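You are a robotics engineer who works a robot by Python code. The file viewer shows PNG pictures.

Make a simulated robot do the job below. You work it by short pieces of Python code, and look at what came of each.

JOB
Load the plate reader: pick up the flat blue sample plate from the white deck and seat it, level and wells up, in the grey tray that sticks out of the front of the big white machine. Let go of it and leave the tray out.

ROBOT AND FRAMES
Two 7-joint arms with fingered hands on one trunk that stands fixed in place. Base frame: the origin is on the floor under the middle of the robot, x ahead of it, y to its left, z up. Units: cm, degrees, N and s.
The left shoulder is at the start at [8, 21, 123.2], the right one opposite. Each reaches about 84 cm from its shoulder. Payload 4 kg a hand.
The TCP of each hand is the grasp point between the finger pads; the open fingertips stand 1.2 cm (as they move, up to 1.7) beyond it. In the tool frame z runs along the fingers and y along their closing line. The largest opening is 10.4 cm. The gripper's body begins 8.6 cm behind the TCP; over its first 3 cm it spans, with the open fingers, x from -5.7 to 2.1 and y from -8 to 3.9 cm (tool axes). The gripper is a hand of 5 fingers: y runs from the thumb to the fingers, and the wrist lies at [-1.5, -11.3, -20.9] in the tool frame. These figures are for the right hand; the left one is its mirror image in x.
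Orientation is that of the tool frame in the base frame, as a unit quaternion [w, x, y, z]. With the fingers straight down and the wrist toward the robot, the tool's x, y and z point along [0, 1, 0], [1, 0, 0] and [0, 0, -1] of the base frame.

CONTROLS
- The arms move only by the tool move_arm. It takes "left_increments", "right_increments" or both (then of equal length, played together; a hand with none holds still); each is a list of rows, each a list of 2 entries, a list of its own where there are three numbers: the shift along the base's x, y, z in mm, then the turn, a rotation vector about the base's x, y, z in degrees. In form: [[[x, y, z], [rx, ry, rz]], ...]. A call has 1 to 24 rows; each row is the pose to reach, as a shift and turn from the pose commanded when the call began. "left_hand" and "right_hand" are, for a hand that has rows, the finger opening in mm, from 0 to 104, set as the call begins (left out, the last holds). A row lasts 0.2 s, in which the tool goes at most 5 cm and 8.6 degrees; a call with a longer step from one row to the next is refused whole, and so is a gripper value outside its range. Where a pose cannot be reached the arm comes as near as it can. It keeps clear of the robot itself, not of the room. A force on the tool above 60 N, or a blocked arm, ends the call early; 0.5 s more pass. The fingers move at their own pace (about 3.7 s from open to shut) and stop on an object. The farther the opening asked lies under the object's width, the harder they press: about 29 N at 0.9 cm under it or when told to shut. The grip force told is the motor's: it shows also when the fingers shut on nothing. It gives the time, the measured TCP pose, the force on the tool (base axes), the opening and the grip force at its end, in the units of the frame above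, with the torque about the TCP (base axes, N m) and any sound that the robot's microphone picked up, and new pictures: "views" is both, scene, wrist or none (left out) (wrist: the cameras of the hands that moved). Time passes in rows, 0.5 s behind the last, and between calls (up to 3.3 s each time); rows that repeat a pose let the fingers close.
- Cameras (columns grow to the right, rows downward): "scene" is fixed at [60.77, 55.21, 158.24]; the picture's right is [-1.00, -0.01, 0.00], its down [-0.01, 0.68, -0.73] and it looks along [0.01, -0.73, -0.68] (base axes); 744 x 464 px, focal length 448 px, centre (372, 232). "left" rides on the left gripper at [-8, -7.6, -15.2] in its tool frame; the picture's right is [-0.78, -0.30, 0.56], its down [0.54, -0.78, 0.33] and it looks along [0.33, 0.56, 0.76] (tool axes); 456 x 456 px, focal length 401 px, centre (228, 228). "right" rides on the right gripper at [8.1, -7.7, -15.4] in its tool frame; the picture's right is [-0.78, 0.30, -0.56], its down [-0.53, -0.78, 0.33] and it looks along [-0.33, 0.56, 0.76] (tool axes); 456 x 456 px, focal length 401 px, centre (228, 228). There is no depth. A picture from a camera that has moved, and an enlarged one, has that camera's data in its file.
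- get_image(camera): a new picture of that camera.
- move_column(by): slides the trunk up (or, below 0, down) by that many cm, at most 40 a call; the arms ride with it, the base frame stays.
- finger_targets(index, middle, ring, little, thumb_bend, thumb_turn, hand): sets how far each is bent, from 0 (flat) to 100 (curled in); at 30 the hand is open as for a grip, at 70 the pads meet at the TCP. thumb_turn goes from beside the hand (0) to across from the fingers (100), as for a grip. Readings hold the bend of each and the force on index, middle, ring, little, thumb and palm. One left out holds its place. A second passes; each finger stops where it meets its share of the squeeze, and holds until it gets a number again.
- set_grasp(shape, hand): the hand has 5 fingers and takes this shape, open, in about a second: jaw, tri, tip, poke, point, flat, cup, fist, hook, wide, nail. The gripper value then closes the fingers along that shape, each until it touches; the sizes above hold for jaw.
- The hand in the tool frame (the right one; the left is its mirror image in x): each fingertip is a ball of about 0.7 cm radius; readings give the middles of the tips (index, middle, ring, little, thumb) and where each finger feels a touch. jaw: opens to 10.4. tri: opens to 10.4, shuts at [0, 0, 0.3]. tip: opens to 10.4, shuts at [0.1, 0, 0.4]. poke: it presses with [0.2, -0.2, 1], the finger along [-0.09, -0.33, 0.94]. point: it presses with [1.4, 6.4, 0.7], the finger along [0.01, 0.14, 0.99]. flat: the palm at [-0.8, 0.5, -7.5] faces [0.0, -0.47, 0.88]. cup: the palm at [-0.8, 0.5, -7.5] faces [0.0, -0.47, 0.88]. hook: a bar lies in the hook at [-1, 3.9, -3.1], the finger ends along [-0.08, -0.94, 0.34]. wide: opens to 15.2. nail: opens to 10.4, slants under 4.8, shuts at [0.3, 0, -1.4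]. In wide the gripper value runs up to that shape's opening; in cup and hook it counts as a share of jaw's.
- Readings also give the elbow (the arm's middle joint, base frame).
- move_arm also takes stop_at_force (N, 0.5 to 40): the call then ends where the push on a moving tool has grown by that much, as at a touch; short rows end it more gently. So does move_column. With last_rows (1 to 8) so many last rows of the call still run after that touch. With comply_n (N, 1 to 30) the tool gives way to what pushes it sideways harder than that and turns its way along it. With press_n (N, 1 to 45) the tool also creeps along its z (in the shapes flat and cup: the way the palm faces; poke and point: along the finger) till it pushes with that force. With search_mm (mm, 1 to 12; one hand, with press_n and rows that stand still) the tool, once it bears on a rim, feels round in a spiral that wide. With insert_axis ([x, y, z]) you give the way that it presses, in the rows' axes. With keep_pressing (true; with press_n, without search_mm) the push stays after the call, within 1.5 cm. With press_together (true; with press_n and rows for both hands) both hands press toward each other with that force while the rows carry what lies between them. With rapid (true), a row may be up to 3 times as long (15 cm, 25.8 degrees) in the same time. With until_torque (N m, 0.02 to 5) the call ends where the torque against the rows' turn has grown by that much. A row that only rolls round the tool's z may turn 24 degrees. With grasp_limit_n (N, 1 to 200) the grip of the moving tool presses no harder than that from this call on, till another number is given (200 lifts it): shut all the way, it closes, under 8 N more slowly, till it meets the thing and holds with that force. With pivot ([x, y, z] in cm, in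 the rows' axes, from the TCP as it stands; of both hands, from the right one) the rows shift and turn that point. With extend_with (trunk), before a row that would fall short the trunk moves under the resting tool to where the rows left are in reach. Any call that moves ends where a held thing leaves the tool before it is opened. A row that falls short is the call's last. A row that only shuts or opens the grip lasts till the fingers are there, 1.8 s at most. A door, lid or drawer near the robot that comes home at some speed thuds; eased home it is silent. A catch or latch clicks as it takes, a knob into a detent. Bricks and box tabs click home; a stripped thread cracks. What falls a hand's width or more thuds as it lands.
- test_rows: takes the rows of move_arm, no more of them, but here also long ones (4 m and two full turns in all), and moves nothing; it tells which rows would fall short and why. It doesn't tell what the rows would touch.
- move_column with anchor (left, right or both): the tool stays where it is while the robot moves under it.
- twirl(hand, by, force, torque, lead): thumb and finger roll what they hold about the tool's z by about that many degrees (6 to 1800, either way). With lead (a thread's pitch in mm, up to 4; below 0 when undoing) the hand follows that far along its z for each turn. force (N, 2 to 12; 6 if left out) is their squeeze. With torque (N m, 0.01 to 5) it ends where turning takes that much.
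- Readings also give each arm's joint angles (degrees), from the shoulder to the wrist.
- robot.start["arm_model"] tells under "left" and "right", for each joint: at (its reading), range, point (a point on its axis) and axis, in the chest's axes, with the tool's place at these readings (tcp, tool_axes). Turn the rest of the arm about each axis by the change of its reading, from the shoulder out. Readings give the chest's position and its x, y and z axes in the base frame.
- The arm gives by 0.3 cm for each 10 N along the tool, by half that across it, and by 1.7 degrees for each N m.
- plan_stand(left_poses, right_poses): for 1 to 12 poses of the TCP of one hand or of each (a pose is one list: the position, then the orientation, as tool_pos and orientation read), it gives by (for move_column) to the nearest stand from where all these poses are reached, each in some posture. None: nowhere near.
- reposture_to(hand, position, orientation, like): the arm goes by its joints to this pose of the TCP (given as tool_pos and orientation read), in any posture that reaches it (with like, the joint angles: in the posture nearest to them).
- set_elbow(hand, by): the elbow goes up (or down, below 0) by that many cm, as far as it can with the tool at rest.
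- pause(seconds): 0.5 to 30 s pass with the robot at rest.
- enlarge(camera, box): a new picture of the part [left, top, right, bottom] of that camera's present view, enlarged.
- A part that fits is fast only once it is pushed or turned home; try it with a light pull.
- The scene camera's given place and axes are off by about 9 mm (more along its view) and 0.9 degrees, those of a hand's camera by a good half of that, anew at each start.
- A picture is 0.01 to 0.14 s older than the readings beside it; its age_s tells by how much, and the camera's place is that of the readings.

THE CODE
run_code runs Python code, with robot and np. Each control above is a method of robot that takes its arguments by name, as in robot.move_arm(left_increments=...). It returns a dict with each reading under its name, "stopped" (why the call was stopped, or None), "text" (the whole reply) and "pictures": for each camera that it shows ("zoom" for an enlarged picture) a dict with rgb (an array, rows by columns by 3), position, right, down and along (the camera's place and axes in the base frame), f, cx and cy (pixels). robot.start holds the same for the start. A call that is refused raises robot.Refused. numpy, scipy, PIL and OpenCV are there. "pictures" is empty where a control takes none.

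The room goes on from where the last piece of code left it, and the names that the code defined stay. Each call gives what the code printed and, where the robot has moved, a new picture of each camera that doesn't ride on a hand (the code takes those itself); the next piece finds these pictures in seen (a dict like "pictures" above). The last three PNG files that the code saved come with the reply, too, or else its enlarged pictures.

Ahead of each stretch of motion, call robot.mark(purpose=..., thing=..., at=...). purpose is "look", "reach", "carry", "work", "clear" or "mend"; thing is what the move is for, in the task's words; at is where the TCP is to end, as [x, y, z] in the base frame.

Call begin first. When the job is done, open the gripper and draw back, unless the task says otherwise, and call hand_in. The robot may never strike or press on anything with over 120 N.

Request:
begin()

```text
The code runs in /workdir/runs/start0.
clock: 0.0
left_tool_pos: [54.75, 18.88, 120.03]
left_orientation: [0.0, 0.708, 0.707, -0.001]
left_wrist_force: [0.8, 0.4, 0.2]
left_torque: [0.01, 0.02, 0.01]
left_finger_gap: 10.37
left_gripper_force: 0.0
left_shape: jaw
left_bend: [30.0, 30.0, 30.0, 30.0, 30.0, 97.0]
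left_finger forces: [0.0, 0.1, 0.0, 0.0, 0.0, 0.0]
left_fingertips: [[-0.57, 5.81, 0.36], [1.14, 5.89, 0.42], [2.82, 5.97, 0.0], [4.27, 5.7, -1.85], [0.01, -5.87, 0.26]]
left_joint angles: [25.7, 79.9, -34.3, 90.7, 42.1, -115.5, 30.0]
left_elbow: [34.05, 34.59, 116.24]
right_tool_pos: [45.95, -18.23, 118.91]
right_orientation: [0.0, 0.707, 0.708, -0.001]
right_wrist_force: [-0.2, -0.1, 0.2]
right_torque: [0.0, -0.04, -0.01]
right_finger_gap: 10.37
right_gripper_force: 0.1
right_shape: jaw
right_bend: [30.0, 30.0, 30.0, 30.0, 30.0, 97.0]
right_finger forces: [0.0, 0.0, 0.0, 0.0, 0.0, 0.1]
right_fingertips: [[0.56, 5.77, 0.27], [-1.13, 5.89, 0.42], [-2.82, 5.92, 0.02], [-4.35, 5.72, -1.88], [-0.01, -5.91, 0.19]]
right_joint angles: [40.2, 85.8, -44.6, 110.1, 64.1, -115.5, 50.2]
right_elbow: [30.05, -41.32, 119.43]
trunk travel left (down, up): [-60.7, 23.3]
chest position: [0.32, -0.07, 123.18]
chest axes: [[1.0, -0.0002, -0.003], [0.0002, 1.0, 0.0001], [0.003, -0.0001, 1.0]]
at 0 s; pictures: scene
```

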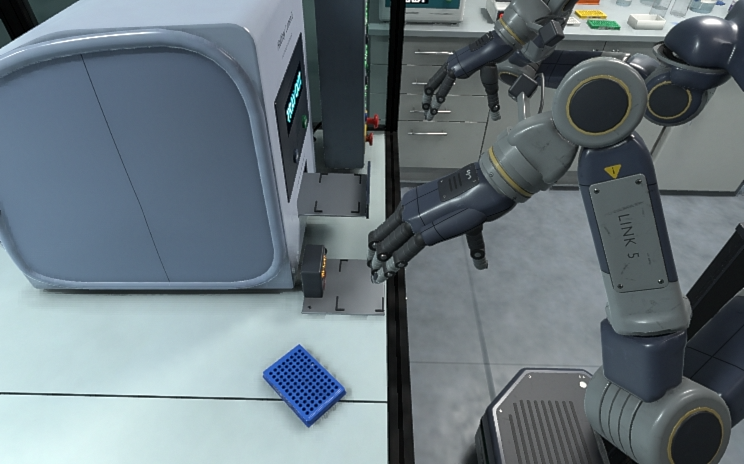

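```python
import numpy as np
from PIL import Image
print(robot.start.keys())
print(robot.start['arm_model'])
def save(p,name,scale=1):
    im=Image.fromarray(np.asarray(p['rgb']).astype(np.uint8))
    if scale!=1: im=im.resize((int(im.width*scale),int(im.height*scale)),Image.LANCZOS)
    im.save(name)
def info(p): print({k:(v if k!='rgb' else v.shape) for k,v in p.items()})
S0=robot.get_image(camera='scene')['pictures']['scene']; info(S0)
L0=robot.get_image(camera='left')['pictures']['left']; info(L0)
R0=robot.get_image(camera='right')['pictures']['right']; info(R0)
save(S0,'s0.png',2);save(L0,'l0.png',2);save(R0,'r0.png',2)
```

```text
dict_keys(['stopped', 'text', 'clock', 'left_tool_pos', 'left_orientation', 'left_wrist_force', 'left_torque', 'left_finger_gap', 'left_gripper_force', 'left_shape', 'left_bend', 'left_finger forces', 'left_fingertips', 'left_joint angles', 'left_elbow', 'right_tool_pos', 'right_orientation', 'right_wrist_force', 'right_torque', 'right_finger_gap', 'right_gripper_force', 'right_shape', 'right_bend', 'right_finger forces', 'right_fingertips', 'right_joint angles', 'right_elbow', 'trunk travel left (down, up)', 'chest position', 'chest axes', 'pictures', 'arm_model'])
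{'left': {'at': [25.65, 79.94, -34.31, 90.66, 42.09, -115.52, 29.95], 'range': [[-107.0, 107.0], [-66.0, 124.0], [-147.0, 147.0], [2.0, 147.0], [-164.0, 164.0], [-115.0, 115.0], [-172.0, 172.0]], 'point': [[7.62, 21.02, 7.03], [7.64, 21.02, 0.03], [15.63, 24.85, -1.52], [33.54, 34.69, -6.76], [35.22, 29.53, 1.4], [42.59, 20.34, 18.05], [46.83, 20.34, 12.48]], 'axis': [[-0.003, 0.0001, 1.0], [0.4329, -0.9014, 0.0014], [-0.8881, -0.4263, 0.1721], [0.2705, -0.7873, -0.5541], [-0.3614, 0.4505, -0.8164], [-0.3974, -0.8665, -0.3022], [-0.6055, 0.0001, 0.7959]], 'slides': [False, False, False, False, False, False, False], 'tcp': [54.04, 18.84, -2.82], 'tool_axes': [[0.0, 1.0, -0.0001], [1.0, 0.0, 0.0046], [0.0046, -0.0001, -1.0]]}, 'right': {'at': [40.19, 85.82, -44.65, 110.07, 64.1, -115.47, 50.2], 'range': [[-107.0, 107.0], [-66.0, 124.0], [-147.0, 147.0], [2.0, 147.0], [-164.0, 164.0], [-115.0, 115.0], [-172.0, 172.0]], 'point': [[7.62, -20.98, 7.04], [7.64, -20.98, 0.04], [14.5, -26.78, -0.6], [29.52, -41.3, -3.5], [29.67, -33.78, 2.79], [33.74, -19.62, 16.9], [37.98, -19.63, 11.33]], 'axis': [[0.003, -0.0001, -1.0], [-0.6453, -0.764, -0.0018], [0.7621, -0.6436, -0.0705], [-0.422, -0.5765, 0.6997], [0.1996, 0.6937, 0.692], [0.6112, -0.6402, 0.4654], [0.6056, -0.0003, -0.7957]], 'slides': [False, False, False, False, False, False, False], 'tcp': [45.19, -18.13, -3.97], 'tool_axes': [[0.0002, 1.0, -0.0002], [1.0, -0.0002, 0.0048], [0.0048, -0.0002, -1.0]]}}
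{'position': array([ 60.77,  55.21, 158.24]), 'right': array([-0.9999, -0.0118,  0.    ]), 'down': array([-0.0081,  0.684 , -0.7294]), 'along': array([ 0.0086, -0.7294, -0.6841]), 'f': 447.5, 'cx': 372.0, 'cy': 232.0, 'age_s': 0.044, 'rgb': (464, 744, 3)}
{'position': array([ 47.26,  10.71, 135.27]), 'right': array([-0.2994, -0.775 , -0.5567]), 'down': array([-0.7762,  0.537 , -0.3302]), 'along': array([ 0.5548,  0.3333, -0.7623]), 'f': 400.7, 'cx': 228.0, 'cy': 228.0, 'age_s': 0.04, 'rgb': (456, 456, 3)}
{'position': array([ 38.11,  -9.99, 134.45]), 'right': array([ 0.296 , -0.7765,  0.5563]), 'down': array([-0.7776, -0.5341, -0.3316]), 'along': array([ 0.5547, -0.3345, -0.7619]), 'f': 400.7, 'cx': 228.0, 'cy': 228.0, 'age_s': 0.026, 'rgb': (456, 456, 3)}
at 0 s; pictures: s0.png, l0.png, r0.png
```

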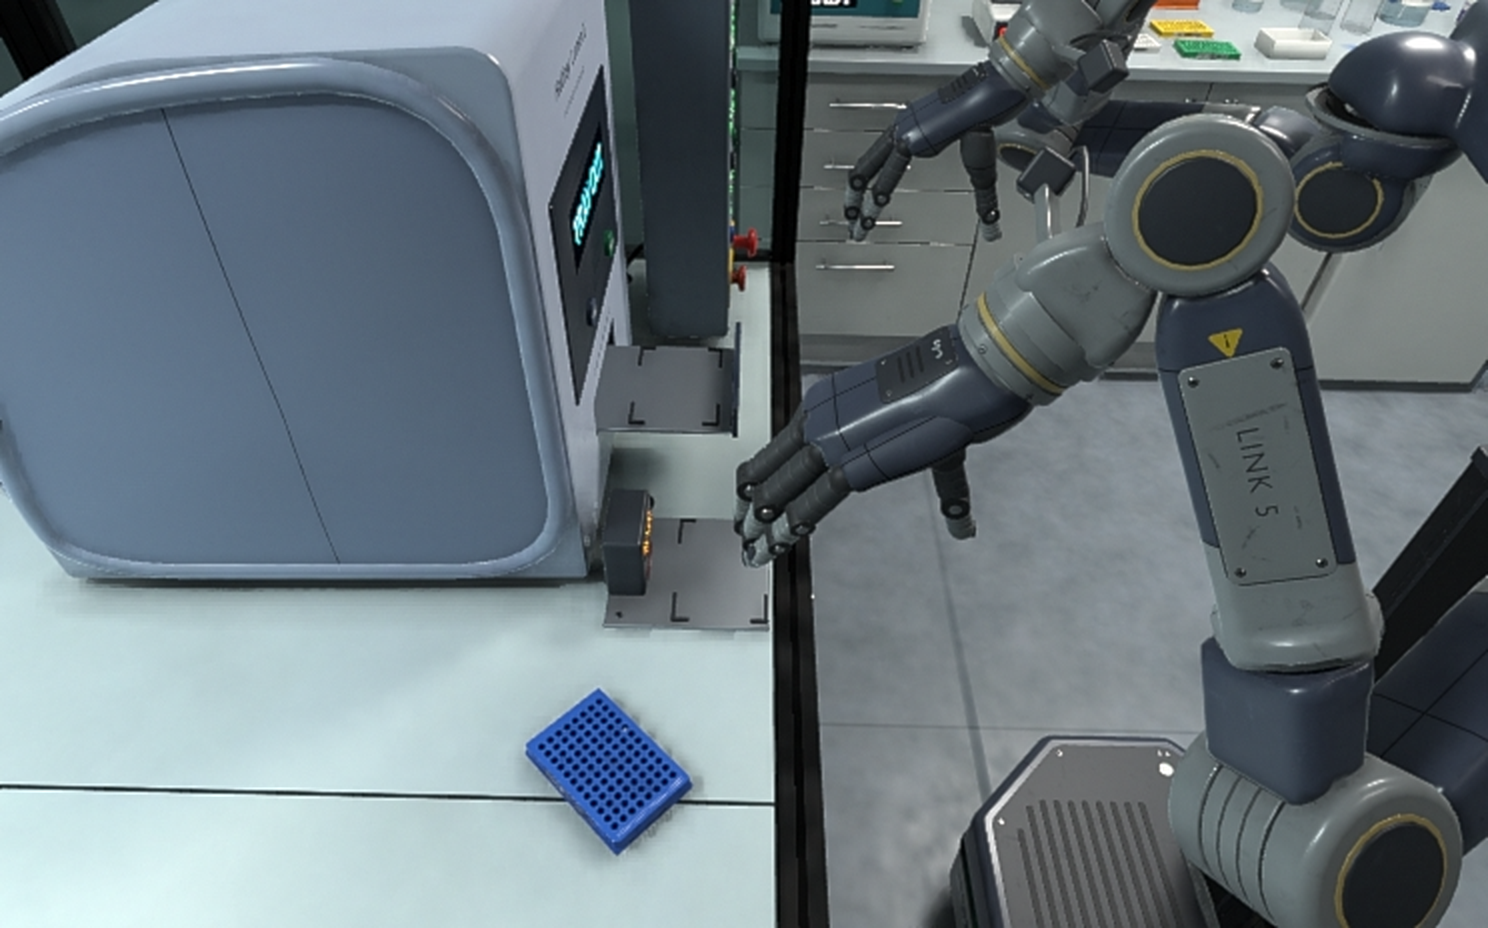

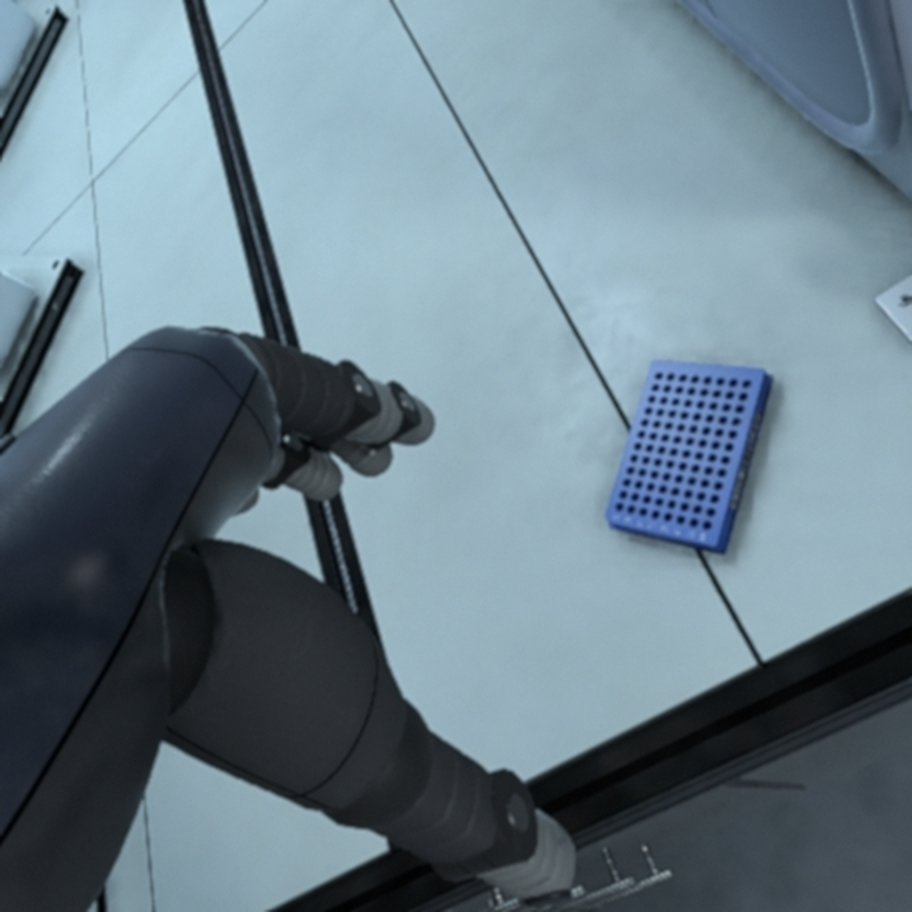

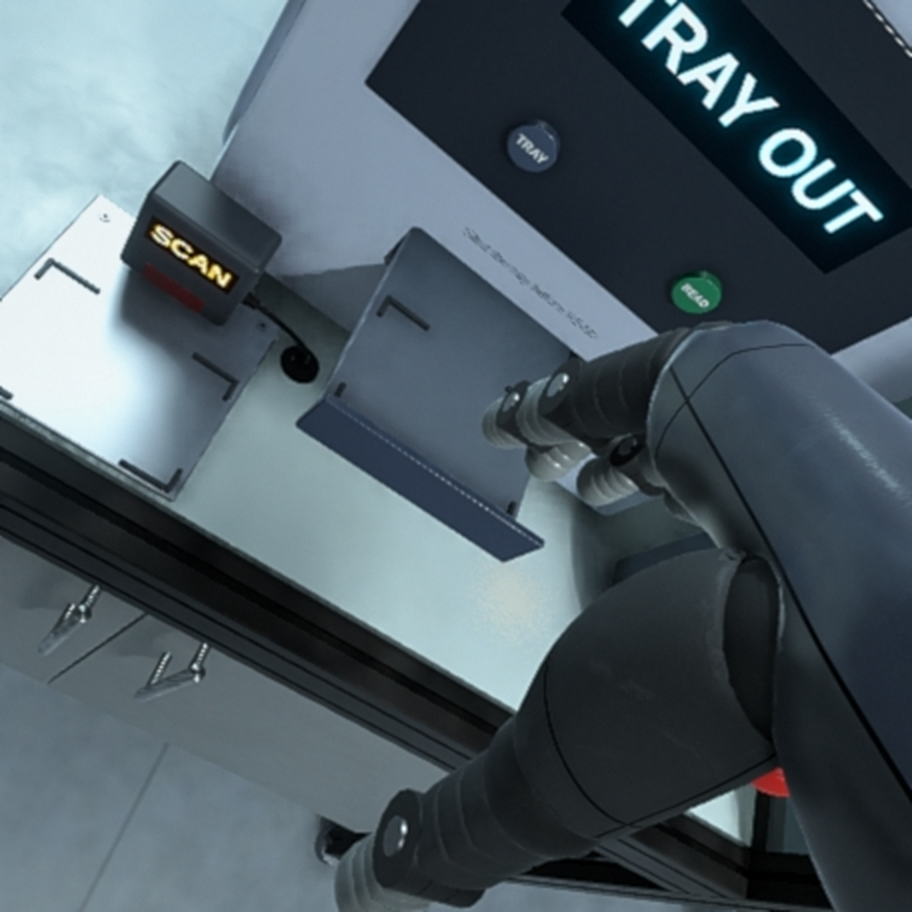

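```python
def zoom(cam,box,name=None):
    r=robot.enlarge(camera=cam,box=box); p=r['pictures']['zoom']
    if name: save(p,name)
    return p
ZsT=zoom('scene',[285,155,385,235],'zst.png'); info(ZsT)
ZrT=zoom('right',[135,100,305,290],'zrt.png'); info(ZrT)
ZsP=zoom('scene',[255,335,355,435],'zsp.png'); info(ZsP)
```

```text
{'position': array([ 60.77,  55.21, 158.24]), 'right': array([-0.9999, -0.0118,  0.    ]), 'down': array([-0.0081,  0.684 , -0.7294]), 'along': array([ 0.0086, -0.7294, -0.6841]), 'f': 2595.6, 'cx': 586.6, 'cy': 446.6, 'age_s': 0.044, 'rgb': (464, 744, 3)}
{'position': array([ 38.11,  -9.99, 134.45]), 'right': array([ 0.296 , -0.7765,  0.5563]), 'down': array([-0.7776, -0.5341, -0.3316]), 'along': array([ 0.5547, -0.3345, -0.7619]), 'f': 961.8, 'cx': 247.2, 'cy': 307.2, 'age_s': 0.026, 'rgb': (456, 456, 3)}
{'position': array([ 60.77,  55.21, 158.24]), 'right': array([-0.9999, -0.0118,  0.    ]), 'down': array([-0.0081,  0.684 , -0.7294]), 'along': array([ 0.0086, -0.7294, -0.6841]), 'f': 2076.5, 'cx': 682.9, 'cy': -477.9, 'age_s': 0.044, 'rgb': (464, 744, 3)}
at 0 s; pictures: zst.png, zrt.png, zsp.png
```

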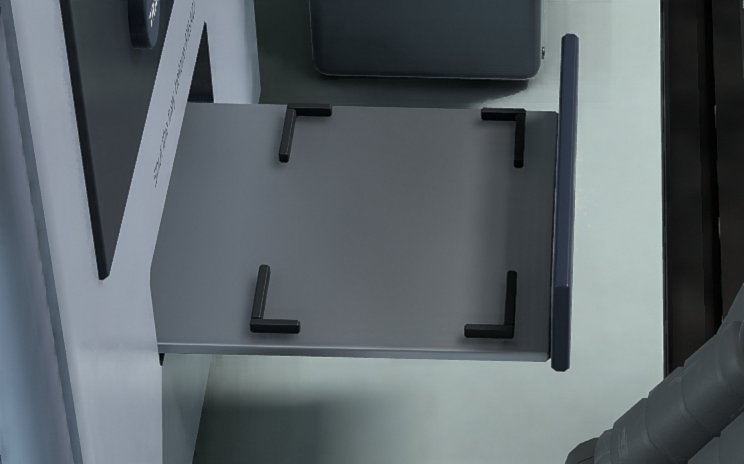

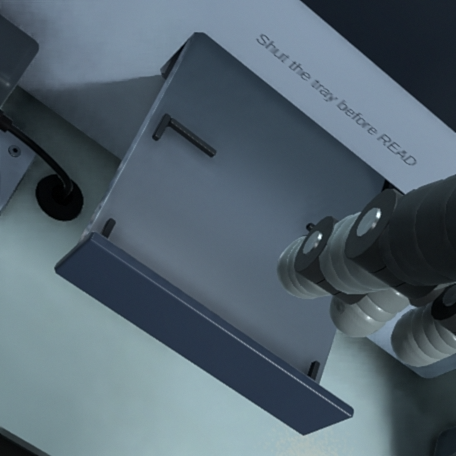

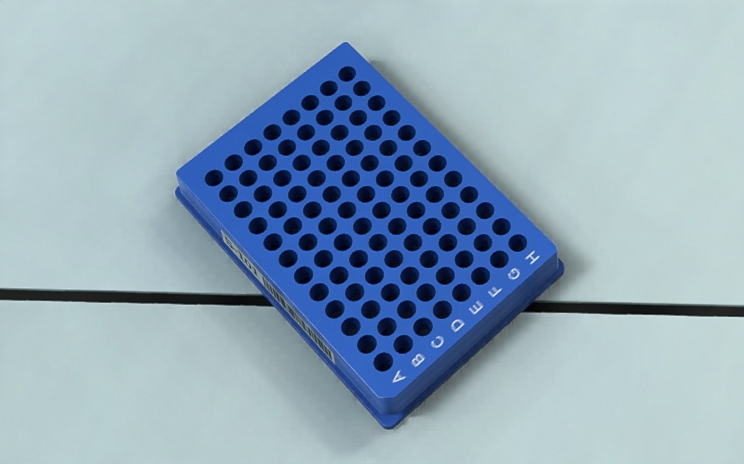

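```python
ZlP=zoom('left',[290,170,400,285],'zlp.png'); info(ZlP)
ZsN=zoom('scene',[290,235,400,325],'zsn.png'); info(ZsN)
ZrN=zoom('right',[0,70,180,260],'zrn.png'); info(ZrN)
save(ZlP,'zlp.png',2);save(ZsN,'zsn.png',2);save(ZrN,'zrn.png',2)
```

```text
{'position': array([ 47.26,  10.71, 135.27]), 'right': array([-0.2994, -0.775 , -0.5567]), 'down': array([-0.7762,  0.537 , -0.3302]), 'along': array([ 0.5548,  0.3333, -0.7623]), 'f': 1589.0, 'cx': -235.9, 'cy': 230.0, 'age_s': 0.04, 'rgb': (456, 456, 3)}
{'position': array([ 60.77,  55.21, 158.24]), 'right': array([-0.9999, -0.0118,  0.    ]), 'down': array([-0.0081,  0.684 , -0.7294]), 'along': array([ 0.0086, -0.7294, -0.6841]), 'f': 2307.2, 'cx': 511.2, 'cy': -15.5, 'age_s': 0.044, 'rgb': (464, 744, 3)}
{'position': array([ 38.11,  -9.99, 134.45]), 'right': array([ 0.296 , -0.7765,  0.5563]), 'down': array([-0.7776, -0.5341, -0.3316]), 'along': array([ 0.5547, -0.3345, -0.7619]), 'f': 961.8, 'cx': 547.2, 'cy': 379.2, 'age_s': 0.026, 'rgb': (456, 456, 3)}
at 0 s; pictures: zlp.png, zsn.png, zrn.png
```

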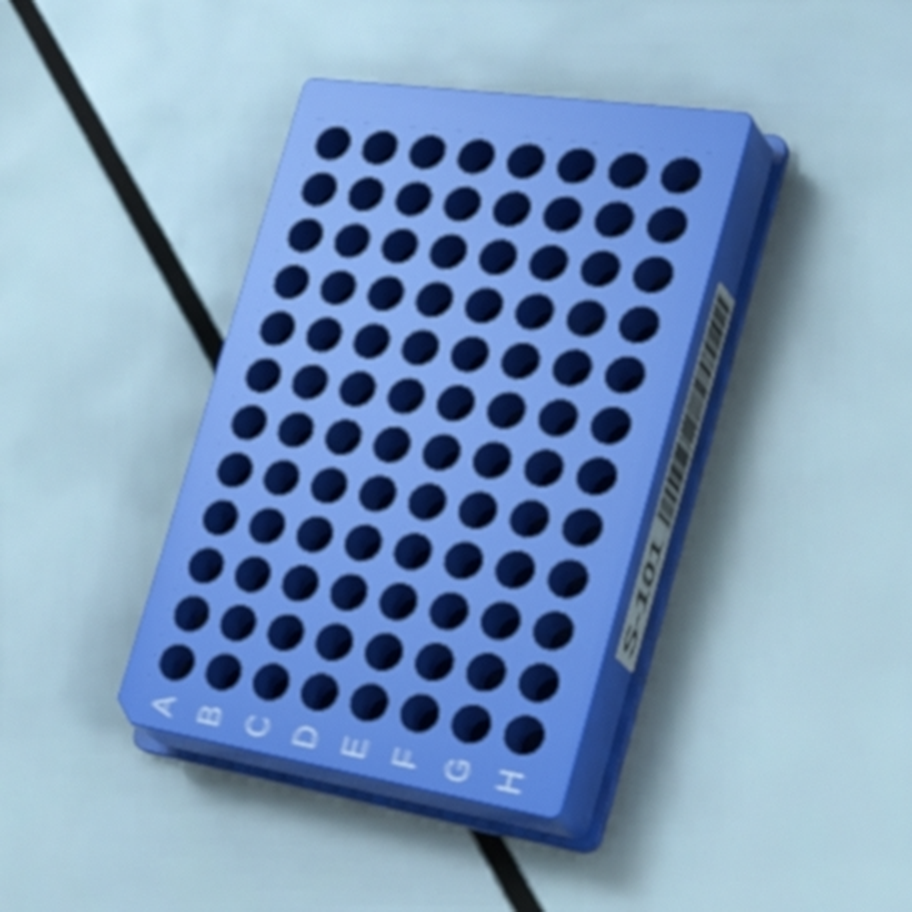

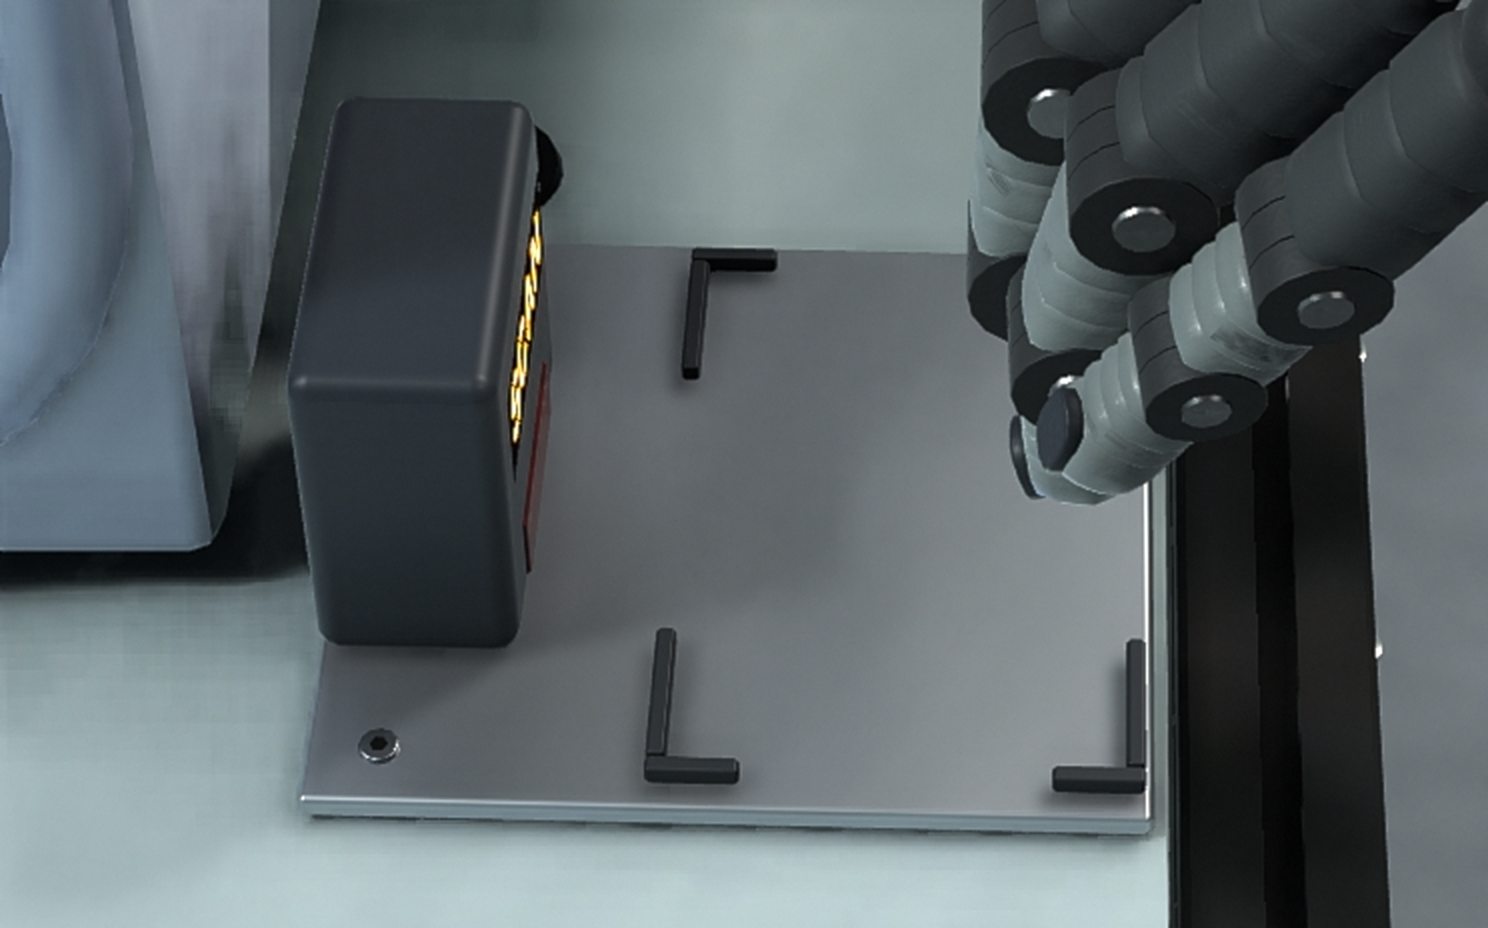

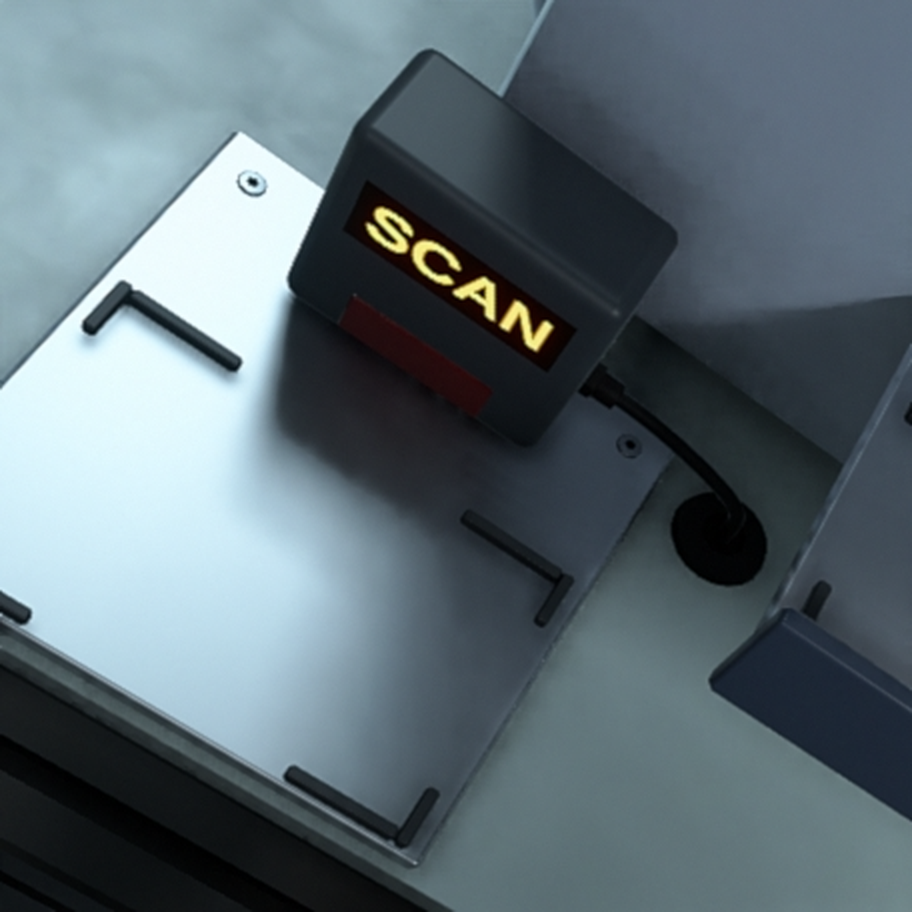

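```python
import cv2
from scipy import ndimage as ndi
from scipy.optimize import least_squares
from scipy.spatial.transform import Rotation as Rot
np.set_printoptions(precision=2,suppress=True)
def ray(p,uv):
    d=p['along']+p['right']*(uv[0]-p['cx'])/p['f']+p['down']*(uv[1]-p['cy'])/p['f']
    return np.array(p['position'],float),d/np.linalg.norm(d)
def tri(*obs):
    A=np.zeros((3,3));b=np.zeros(3);rs=[]
    for p,uv in obs:
        o,d=ray(p,uv);M=np.eye(3)-np.outer(d,d);A+=M;b+=M@o;rs.append((o,M))
    X=np.linalg.solve(A,b)
    return X,[round(float(np.linalg.norm(M@(X-o))),2) for o,M in rs]
def onz(p,uv,z):
    o,d=ray(p,uv);return o+d*(z-o[2])/d[2]
def proj(p,X):
    v=np.asarray(X,float)-p['position'];z=v@p['along']
    return np.stack([p['cx']+p['f']*(v@p['right'])/z,p['cy']+p['f']*(v@p['down'])/z],-1)
# plate coords: u along columns (1..12), v along rows; right-handed with z up: A at +v
grid=np.array([[(c-5.5)*.9,(3.5-r)*.9,0] for r in range(8) for c in range(12)])
def wells(p,corners,tol=6,ret=False):
    # corners A1,A12,H12,H1 px
    H,_=cv2.findHomography(grid[[0,11,95,84],:2],np.array(corners,float))
    g=p['rgb'][:,:,2].astype(float)
    for it in range(2):
        pr=cv2.perspectiveTransform(grid[None,:,:2].copy(),H)[0]
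        out=np.full((96,2),np.nan)
        for i in range(96):
            s=np.linspace(-.45,.45,37);U,V=np.meshgrid(s,s)
            P=np.stack([U+grid[i,0],V+grid[i,1]],-1).reshape(1,-1,2)
            q=cv2.perspectiveTransform(P,H)[0]
            if q.min()<0 or q[:,0].max()>g.shape[1]-1 or q[:,1].max()>g.shape[0]-1: continue
            val=ndi.map_coordinates(g,[q[:,1],q[:,0]],order=1).reshape(U.shape)
            rr=np.hypot(U,V);lo=np.median(val[rr<.15]);hi=np.median(val[rr>.45])
            if hi-lo<25: continue
            m=val<(lo+hi)/2
            if m[rr>.47].any() : continue
            if not(.2<m.mean()<.55): continue
            c=np.array([U[m].mean()+grid[i,0],V[m].mean()+grid[i,1]])
            out[i]=cv2.perspectiveTransform(c[None,None],H)[0,0]
        ok=~np.isnan(out[:,0])
        H,_=cv2.findHomography(grid[ok,:2],out[ok])
    return out+0.5
Ws=wells(ZsP,[(383,362),(214,178),(347,74),(518,243)])
Wl=wells(ZlP,np.array([(177,662),(333,143),(680,175),(524,734)])/2)
def pnp(p,W):
    ok=~np.isnan(W[:,0])
    K=np.array([[p['f'],0,p['cx']],[0,p['f'],p['cy']],[0,0,1]])
    n,rv,tv,err=cv2.solvePnPGeneric(grid[ok],W[ok],K,None,flags=cv2.SOLVEPNP_IPPE)
    rv,tv=cv2.solvePnPRefineLM(grid[ok],W[ok],K,None,rv[0],tv[0])
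    C=np.stack([p['right'],p['down'],p['along']],1)
    R=C@cv2.Rodrigues(rv)[0];t=C@tv.ravel()+p['position']
    e=proj(p,grid[ok]@R.T+t)-W[ok]
    return R,t,np.sqrt((e**2).mean()),ok.sum()
for p,W in((ZsP,Ws),(ZlP,Wl)):
    R,t,e,n=pnp(p,W);print(t,np.round(R[:,2],4).tolist(),np.degrees(np.arctan2(R[1,0],R[0,0])),e,n)
for i in(0,11,95,84): print(tri((ZsP,Ws[i]),(ZlP,Wl[i])))
print('scanner screw',tri((ZsN,(189.5,372)),(ZrN,(126.3,91))))
print('scanner guide ends',tri((ZsN,(333,317)),(ZrN,(117.5,181))),tri((ZsN,(345.5,183)),(ZrN,(234,258))))
print('tray guide',tri((ZsT,(264,268)),(ZrT,(213,152))),tri((ZsT,(297,324)),(ZrT,(157,135))))
print('tray guide front',tri((ZsT,(467,329)),(ZrT,(111,221))),tri((ZsT,(484,112)),(ZrT,(316,364))))
print('tray lip',tri((ZsT,(562,287)),(ZrT,(94,234))),tri((ZsT,(570,36)),(ZrT,(352,411))))
print('scanner top',tri((ZsN,(242,191)),(ZrN,(181,65))))
```

```text
[72.99 16.82 87.28] [-0.0184, -0.0027, 0.9998] -44.00462878362856 0.09704649291159911 96
[73.32 16.63 85.48] [-0.001, 0.001, 1.0] -43.699971836709885 0.09038628858855295 96
(array([71.66, 22.11, 86.23]), [0.12, 0.12])
(array([78.75, 15.29, 86.42]), [0.26, 0.26])
(array([74.31, 10.83, 86.61]), [0.2, 0.2])
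(array([67.25, 17.61, 86.39]), [0.06, 0.06])
scanner screw (array([74.25, -0.85, 84.56]), [0.1, 0.1])
scanner guide ends (array([68.73, -3.5 , 84.78]), [0.1, 0.1]) (array([ 68.68, -10.74,  84.77]), [0.09, 0.09])
tray guide (array([ 74.06, -21.82,  95.29]), [0.05, 0.05]) (array([ 72.52, -18.54,  95.34]), [0.1, 0.1])
tray guide front (array([ 66.18, -18.48,  95.21]), [0.11, 0.11]) (array([ 66.08, -32.24,  95.17]), [0.09, 0.09])
tray lip (array([ 62.67, -17.31,  98.35]), [0.22, 0.22]) (array([ 62.58, -33.19,  98.37]), [0.16, 0.16])
scanner top (array([71.77, -3.38, 92.48]), [0.09, 0.09])
at 0 s; pictures: none, as the robot has not moved
```

```python
AM=robot.start['arm_model']
CH=np.array(robot.start['chest position']);CA=np.array(robot.start['chest axes'])
def fk(side,q,ch=None):
    m=AM[side];ch=CH if ch is None else ch
    R=np.eye(3);t=np.zeros(3);pts=[]
    for i in range(7):
        a=np.array(m['axis'][i]);a/=np.linalg.norm(a);p=np.array(m['point'][i])
        pts.append(R@p+t)
        Ri=Rot.from_rotvec(a*np.radians(q[i]-m['at'][i])).as_matrix()
        t=t+R@(p-Ri@p);R=R@Ri
    tcp=R@np.array(m['tcp'])+t;T=R@np.array(m['tool_axes']).T
    return CA.T@tcp+ch,CA.T@T,np.array(pts)@CA+ch
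for e in(2,5,10,15,20,25,30,40,60):
    q=list(AM['left']['at']);q[3]=e;P=fk('left',q)[2];print(e,np.linalg.norm(P[5]-P[1]))
print(fk('left',AM['left']['at']))
Rd=np.array([[0,1,0],[1,0,0],[0,0,-1.]])
def quat(R):
    x,y,z,w=Rot.from_matrix(R).as_quat();return [float(w),float(x),float(y),float(z)]
def mat(q): return Rot.from_quat([q[1],q[2],q[3],q[0]]).as_matrix()
def Rz(a): return Rot.from_euler('z',a,degrees=True).as_matrix()
def Rx(a): return Rot.from_euler('x',a,degrees=True).as_matrix()
def Ry(a): return Rot.from_euler('y',a,degrees=True).as_matrix()
pp=[73.3,16.7,85.2]+quat(Rz(46.3)@Rd);pt=[69.6,-25.4,95.5]+quat(Rd)
for nm,kw in(('L plate',dict(left_poses=[pp])),('L tray',dict(left_poses=[pt])),('R plate',dict(right_poses=[pp])),('R tray',dict(right_poses=[pt]))):
    print(nm,robot.plan_stand(**kw)['text'])
for ph in (20,30,35,40,45):
    print(ph,robot.plan_stand(left_poses=[[69.6,-25.4,95.5]+quat(Rx(-ph)@Rd)])['text'])
```

```text
2 59.907142527749144
5 59.75456415861896
10 59.40932492244524
15 58.950996492041085
20 58.380451266090624
25 57.698775258199966
30 56.9072660304952
40 55.00098069359532
60 49.95032649655809
(array([ 54.36,  18.76, 120.2 ]), array([[ 0.,  1.,  0.],
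       [ 1., -0., -0.],
       [ 0.,  0., -1.]]), array([[  7.97,  20.95, 130.19],
       [  7.96,  20.95, 123.19],
       [ 15.95,  24.78, 121.62],
       [ 33.85,  34.61, 116.32],
       [ 35.55,  29.45, 124.48],
       [ 42.97,  20.26, 141.1 ],
       [ 47.19,  20.26, 135.52]]))
L plate by: None
L tray by: None
R plate by: None
R tray by: 0.0
20 by: None
30 by: None
35 by: None
40 by: None
45 by: None
at 0 s; pictures: scene
```

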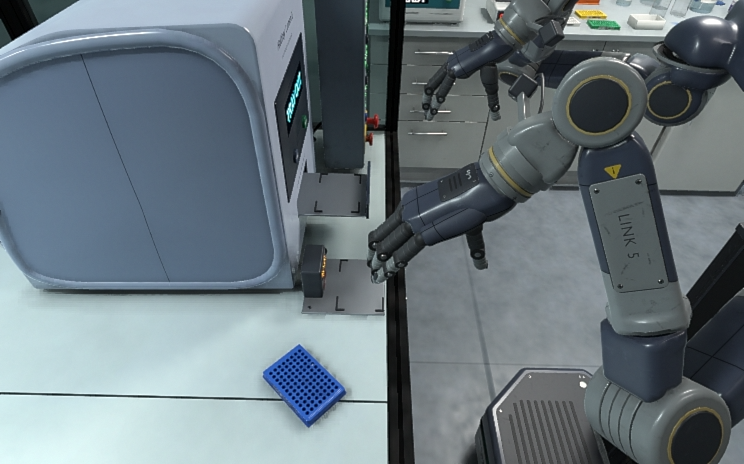

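```python
st=robot.start
def rowto(side,pos,R,cur=None):
    cur=cur or st
    p0=np.array(cur[side+'_tool_pos']);R0=mat(cur[side+'_orientation'])
    return [((np.array(pos)-p0)*10).tolist(),np.degrees(Rot.from_matrix(R@R0.T).as_rotvec()).tolist()]
r=robot.test_rows(left_increments=[rowto('left',[73.3,16.7,85.2],Rz(46.3)@Rd)]);print(r)
r=robot.test_rows(right_increments=[rowto('right',[73.3,16.7,85.2],Rz(46.3)@Rd)]);print(r['text'])
r=robot.test_rows(right_increments=[rowto('right',[69.6,-25.4,95.5],Rd)]);print(r['text'])
for x in (70,72,74,75,76,77,78,79,80):
    print(x,robot.plan_stand(left_poses=[[x,19.5,102.3]+quat(Rd)])['text'],robot.plan_stand(left_poses=[[x,19.5,85.3]+quat(Rd)])['text'],robot.test_rows(left_increments=[rowto('left',[x,19.5,102.3],Rd)])['text'])
```

```text
{'stopped': None, 'text': 'every row is in reach\nleft fingertips at the last pose, as now bent (base frame): [[77.6, 20.4, 84.9], [76.4, 21.7, 84.8], [75.3, 22.9, 85.3], [74.0, 23.7, 87.2], [69.1, 12.4, 85.0]]', 'every row is in reach': '', 'left fingertips at the last pose, as now bent (base frame)': [[77.6, 20.4, 84.9], [76.4, 21.7, 84.8], [75.3, 22.9, 85.3], [74.0, 23.7, 87.2], [69.1, 12.4, 85.0]], 'pictures': {}}
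right hand would fall short: row 1 (row 1: joint 4 at its end (1 is at the shoulder); short by 7.9 cm and 7.0 degrees; no clear posture reaches the last pose from here; with extend_with the robot looks for a place from which the rows are in reach)
right fingertips at the last pose, as now bent (base frame): [[76.7, 21.4, 85.0], [78.0, 20.3, 84.9], [79.2, 19.1, 85.3], [80.2, 17.9, 87.2], [69.0, 12.5, 85.0]]
every row is in reach
right fingertips at the last pose, as now bent (base frame): [[75.2, -24.7, 95.3], [75.3, -26.4, 95.2], [75.3, -28.1, 95.6], [75.1, -29.6, 97.5], [63.5, -25.3, 95.3]]
70 by: 0.0 by: -10.0 every row is in reach
left fingertips at the last pose, as now bent (base frame): [[75.7, 18.8, 102.0], [75.8, 20.5, 101.9], [75.9, 22.2, 102.4], [75.6, 23.7, 104.3], [64.0, 19.4, 102.1]]
72 by: 0.0 by: -10.0 every row is in reach
left fingertips at the last pose, as now bent (base frame): [[77.7, 18.8, 102.0], [77.8, 20.5, 101.9], [77.9, 22.2, 102.4], [77.6, 23.7, 104.3], [66.0, 19.4, 102.1]]
74 by: 0.0 by: -10.0 every row is in reach
left fingertips at the last pose, as now bent (base frame): [[79.7, 18.8, 102.0], [79.8, 20.5, 101.9], [79.9, 22.2, 102.4], [79.6, 23.7, 104.3], [68.0, 19.4, 102.1]]
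75 by: 0.0 by: -10.0 every row is in reach
left fingertips at the last pose, as now bent (base frame): [[80.7, 18.8, 102.0], [80.8, 20.5, 101.9], [80.9, 22.2, 102.4], [80.6, 23.7, 104.3], [69.0, 19.4, 102.1]]
76 by: 0.0 by: -20.0 every row is in reach
left fingertips at the last pose, as now bent (base frame): [[81.7, 18.8, 102.0], [81.8, 20.5, 101.9], [81.9, 22.2, 102.4], [81.6, 23.7, 104.3], [70.0, 19.4, 102.1]]
77 by: None by: None every row is in reach
left fingertips at the last pose, as now bent (base frame): [[82.7, 18.8, 102.0], [82.8, 20.5, 101.9], [82.9, 22.2, 102.4], [82.6, 23.7, 104.3], [71.0, 19.4, 102.1]]
78 by: None by: None every row is in reach
left fingertips at the last pose, as now bent (base frame): [[83.7, 18.8, 102.0], [83.8, 20.5, 101.9], [83.9, 22.2, 102.4], [83.6, 23.7, 104.3], [72.0, 19.4, 102.1]]
79 by: None by: None every row is in reach
left fingertips at the last pose, as now bent (base frame): [[84.7, 18.8, 102.0], [84.8, 20.5, 101.9], [84.9, 22.2, 102.4], [84.6, 23.7, 104.3], [73.0, 19.4, 102.1]]
80 by: None by: None left hand would fall short: row 1 (row 1: joint 4 at its end (1 is at the shoulder); short by 0.6 cm and 0.0 degrees; no clear posture reaches the last pose from here; it does with the tool turned by [0.0, -15.0, 0.0] degrees about the base axes; with extend_with the robot looks for a place from which the rows are in reach)
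left fingertips at the last pose, as now bent (base frame): [[85.7, 18.8, 102.0], [85.8, 20.5, 101.9], [85.9, 22.2, 102.4], [85.6, 23.7, 104.3], [74.0, 19.4, 102.1]]
at 0 s; pictures: scene
```

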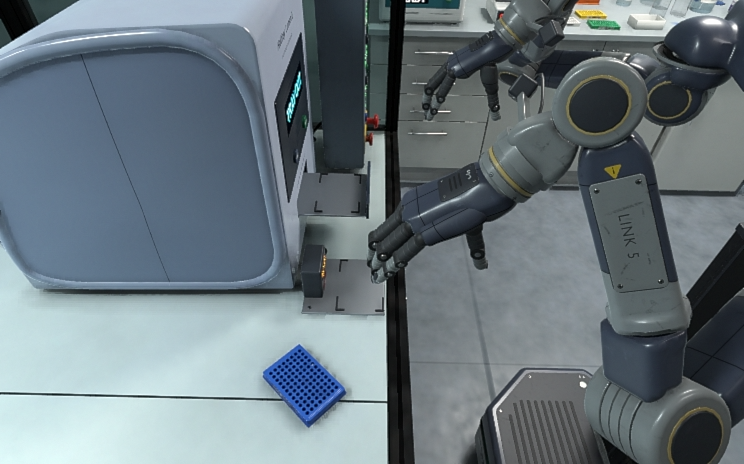

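```python
from PIL import ImageDraw
def tips(side,r):
    return np.array(r[side+'_fingertips'])@mat(r[side+'_orientation']).T+np.array(r[side+'_tool_pos'])
def overlay(p,name,balls=(),pts=(),lines=(),scale=2):
    im=Image.fromarray(p['rgb'].astype(np.uint8));im=im.resize((im.width*scale,im.height*scale),Image.BICUBIC);d=ImageDraw.Draw(im)
    for X in balls:
        u=proj(p,X)*scale;rr=.7*p['f']/((X-p['position'])@p['along'])*scale
        d.ellipse([u[0]-rr,u[1]-rr,u[0]+rr,u[1]+rr],outline=(255,0,0))
    for X in pts:
        u=proj(p,X)*scale;d.ellipse([u[0]-2,u[1]-2,u[0]+2,u[1]+2],fill=(255,255,0))
    for L in lines:
        d.line([tuple(u) for u in proj(p,np.array(L))*scale],fill=(255,60,60))
    im.save(name)
ZlF=zoom('left',[130,165,240,275]);ZrF=zoom('right',[225,165,335,275]);ZsF=zoom('scene',[355,205,505,300])
ZlF2=zoom('left',[215,366,305,456]);ZrF2=zoom('right',[150,366,240,456]);ZsF2=zoom('scene',[405,65,515,135])
overlay(ZlF,'a.png',tips('left',st));overlay(ZrF,'b.png',tips('right',st));overlay(ZsF,'c.png',tips('left',st))
overlay(ZlF2,'a2.png',tips('left',st));overlay(ZrF2,'b2.png',tips('right',st));overlay(ZsF2,'c2.png',tips('right',st))
import os
def cat(names,out,ax=1):
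    Image.fromarray(np.concatenate([np.array(Image.open(n)) for n in names],ax)).save(out)
    for n in names: os.remove(n)
cat(['a.png','a2.png'],'A.png');cat(['b.png','b2.png'],'B.png');cat(['c.png','c2.png'],'C.png',0)
for uv in[(387,350),(388,440),(400,350),(410,400)]: print(onz(S0,uv,85))
```

```text
[58.51  9.3  85.  ]
[58.56 25.72 85.  ]
[56.08  9.27 85.  ]
[54.7 19.  85. ]
at 0 s; pictures: A.png, B.png, C.png
```

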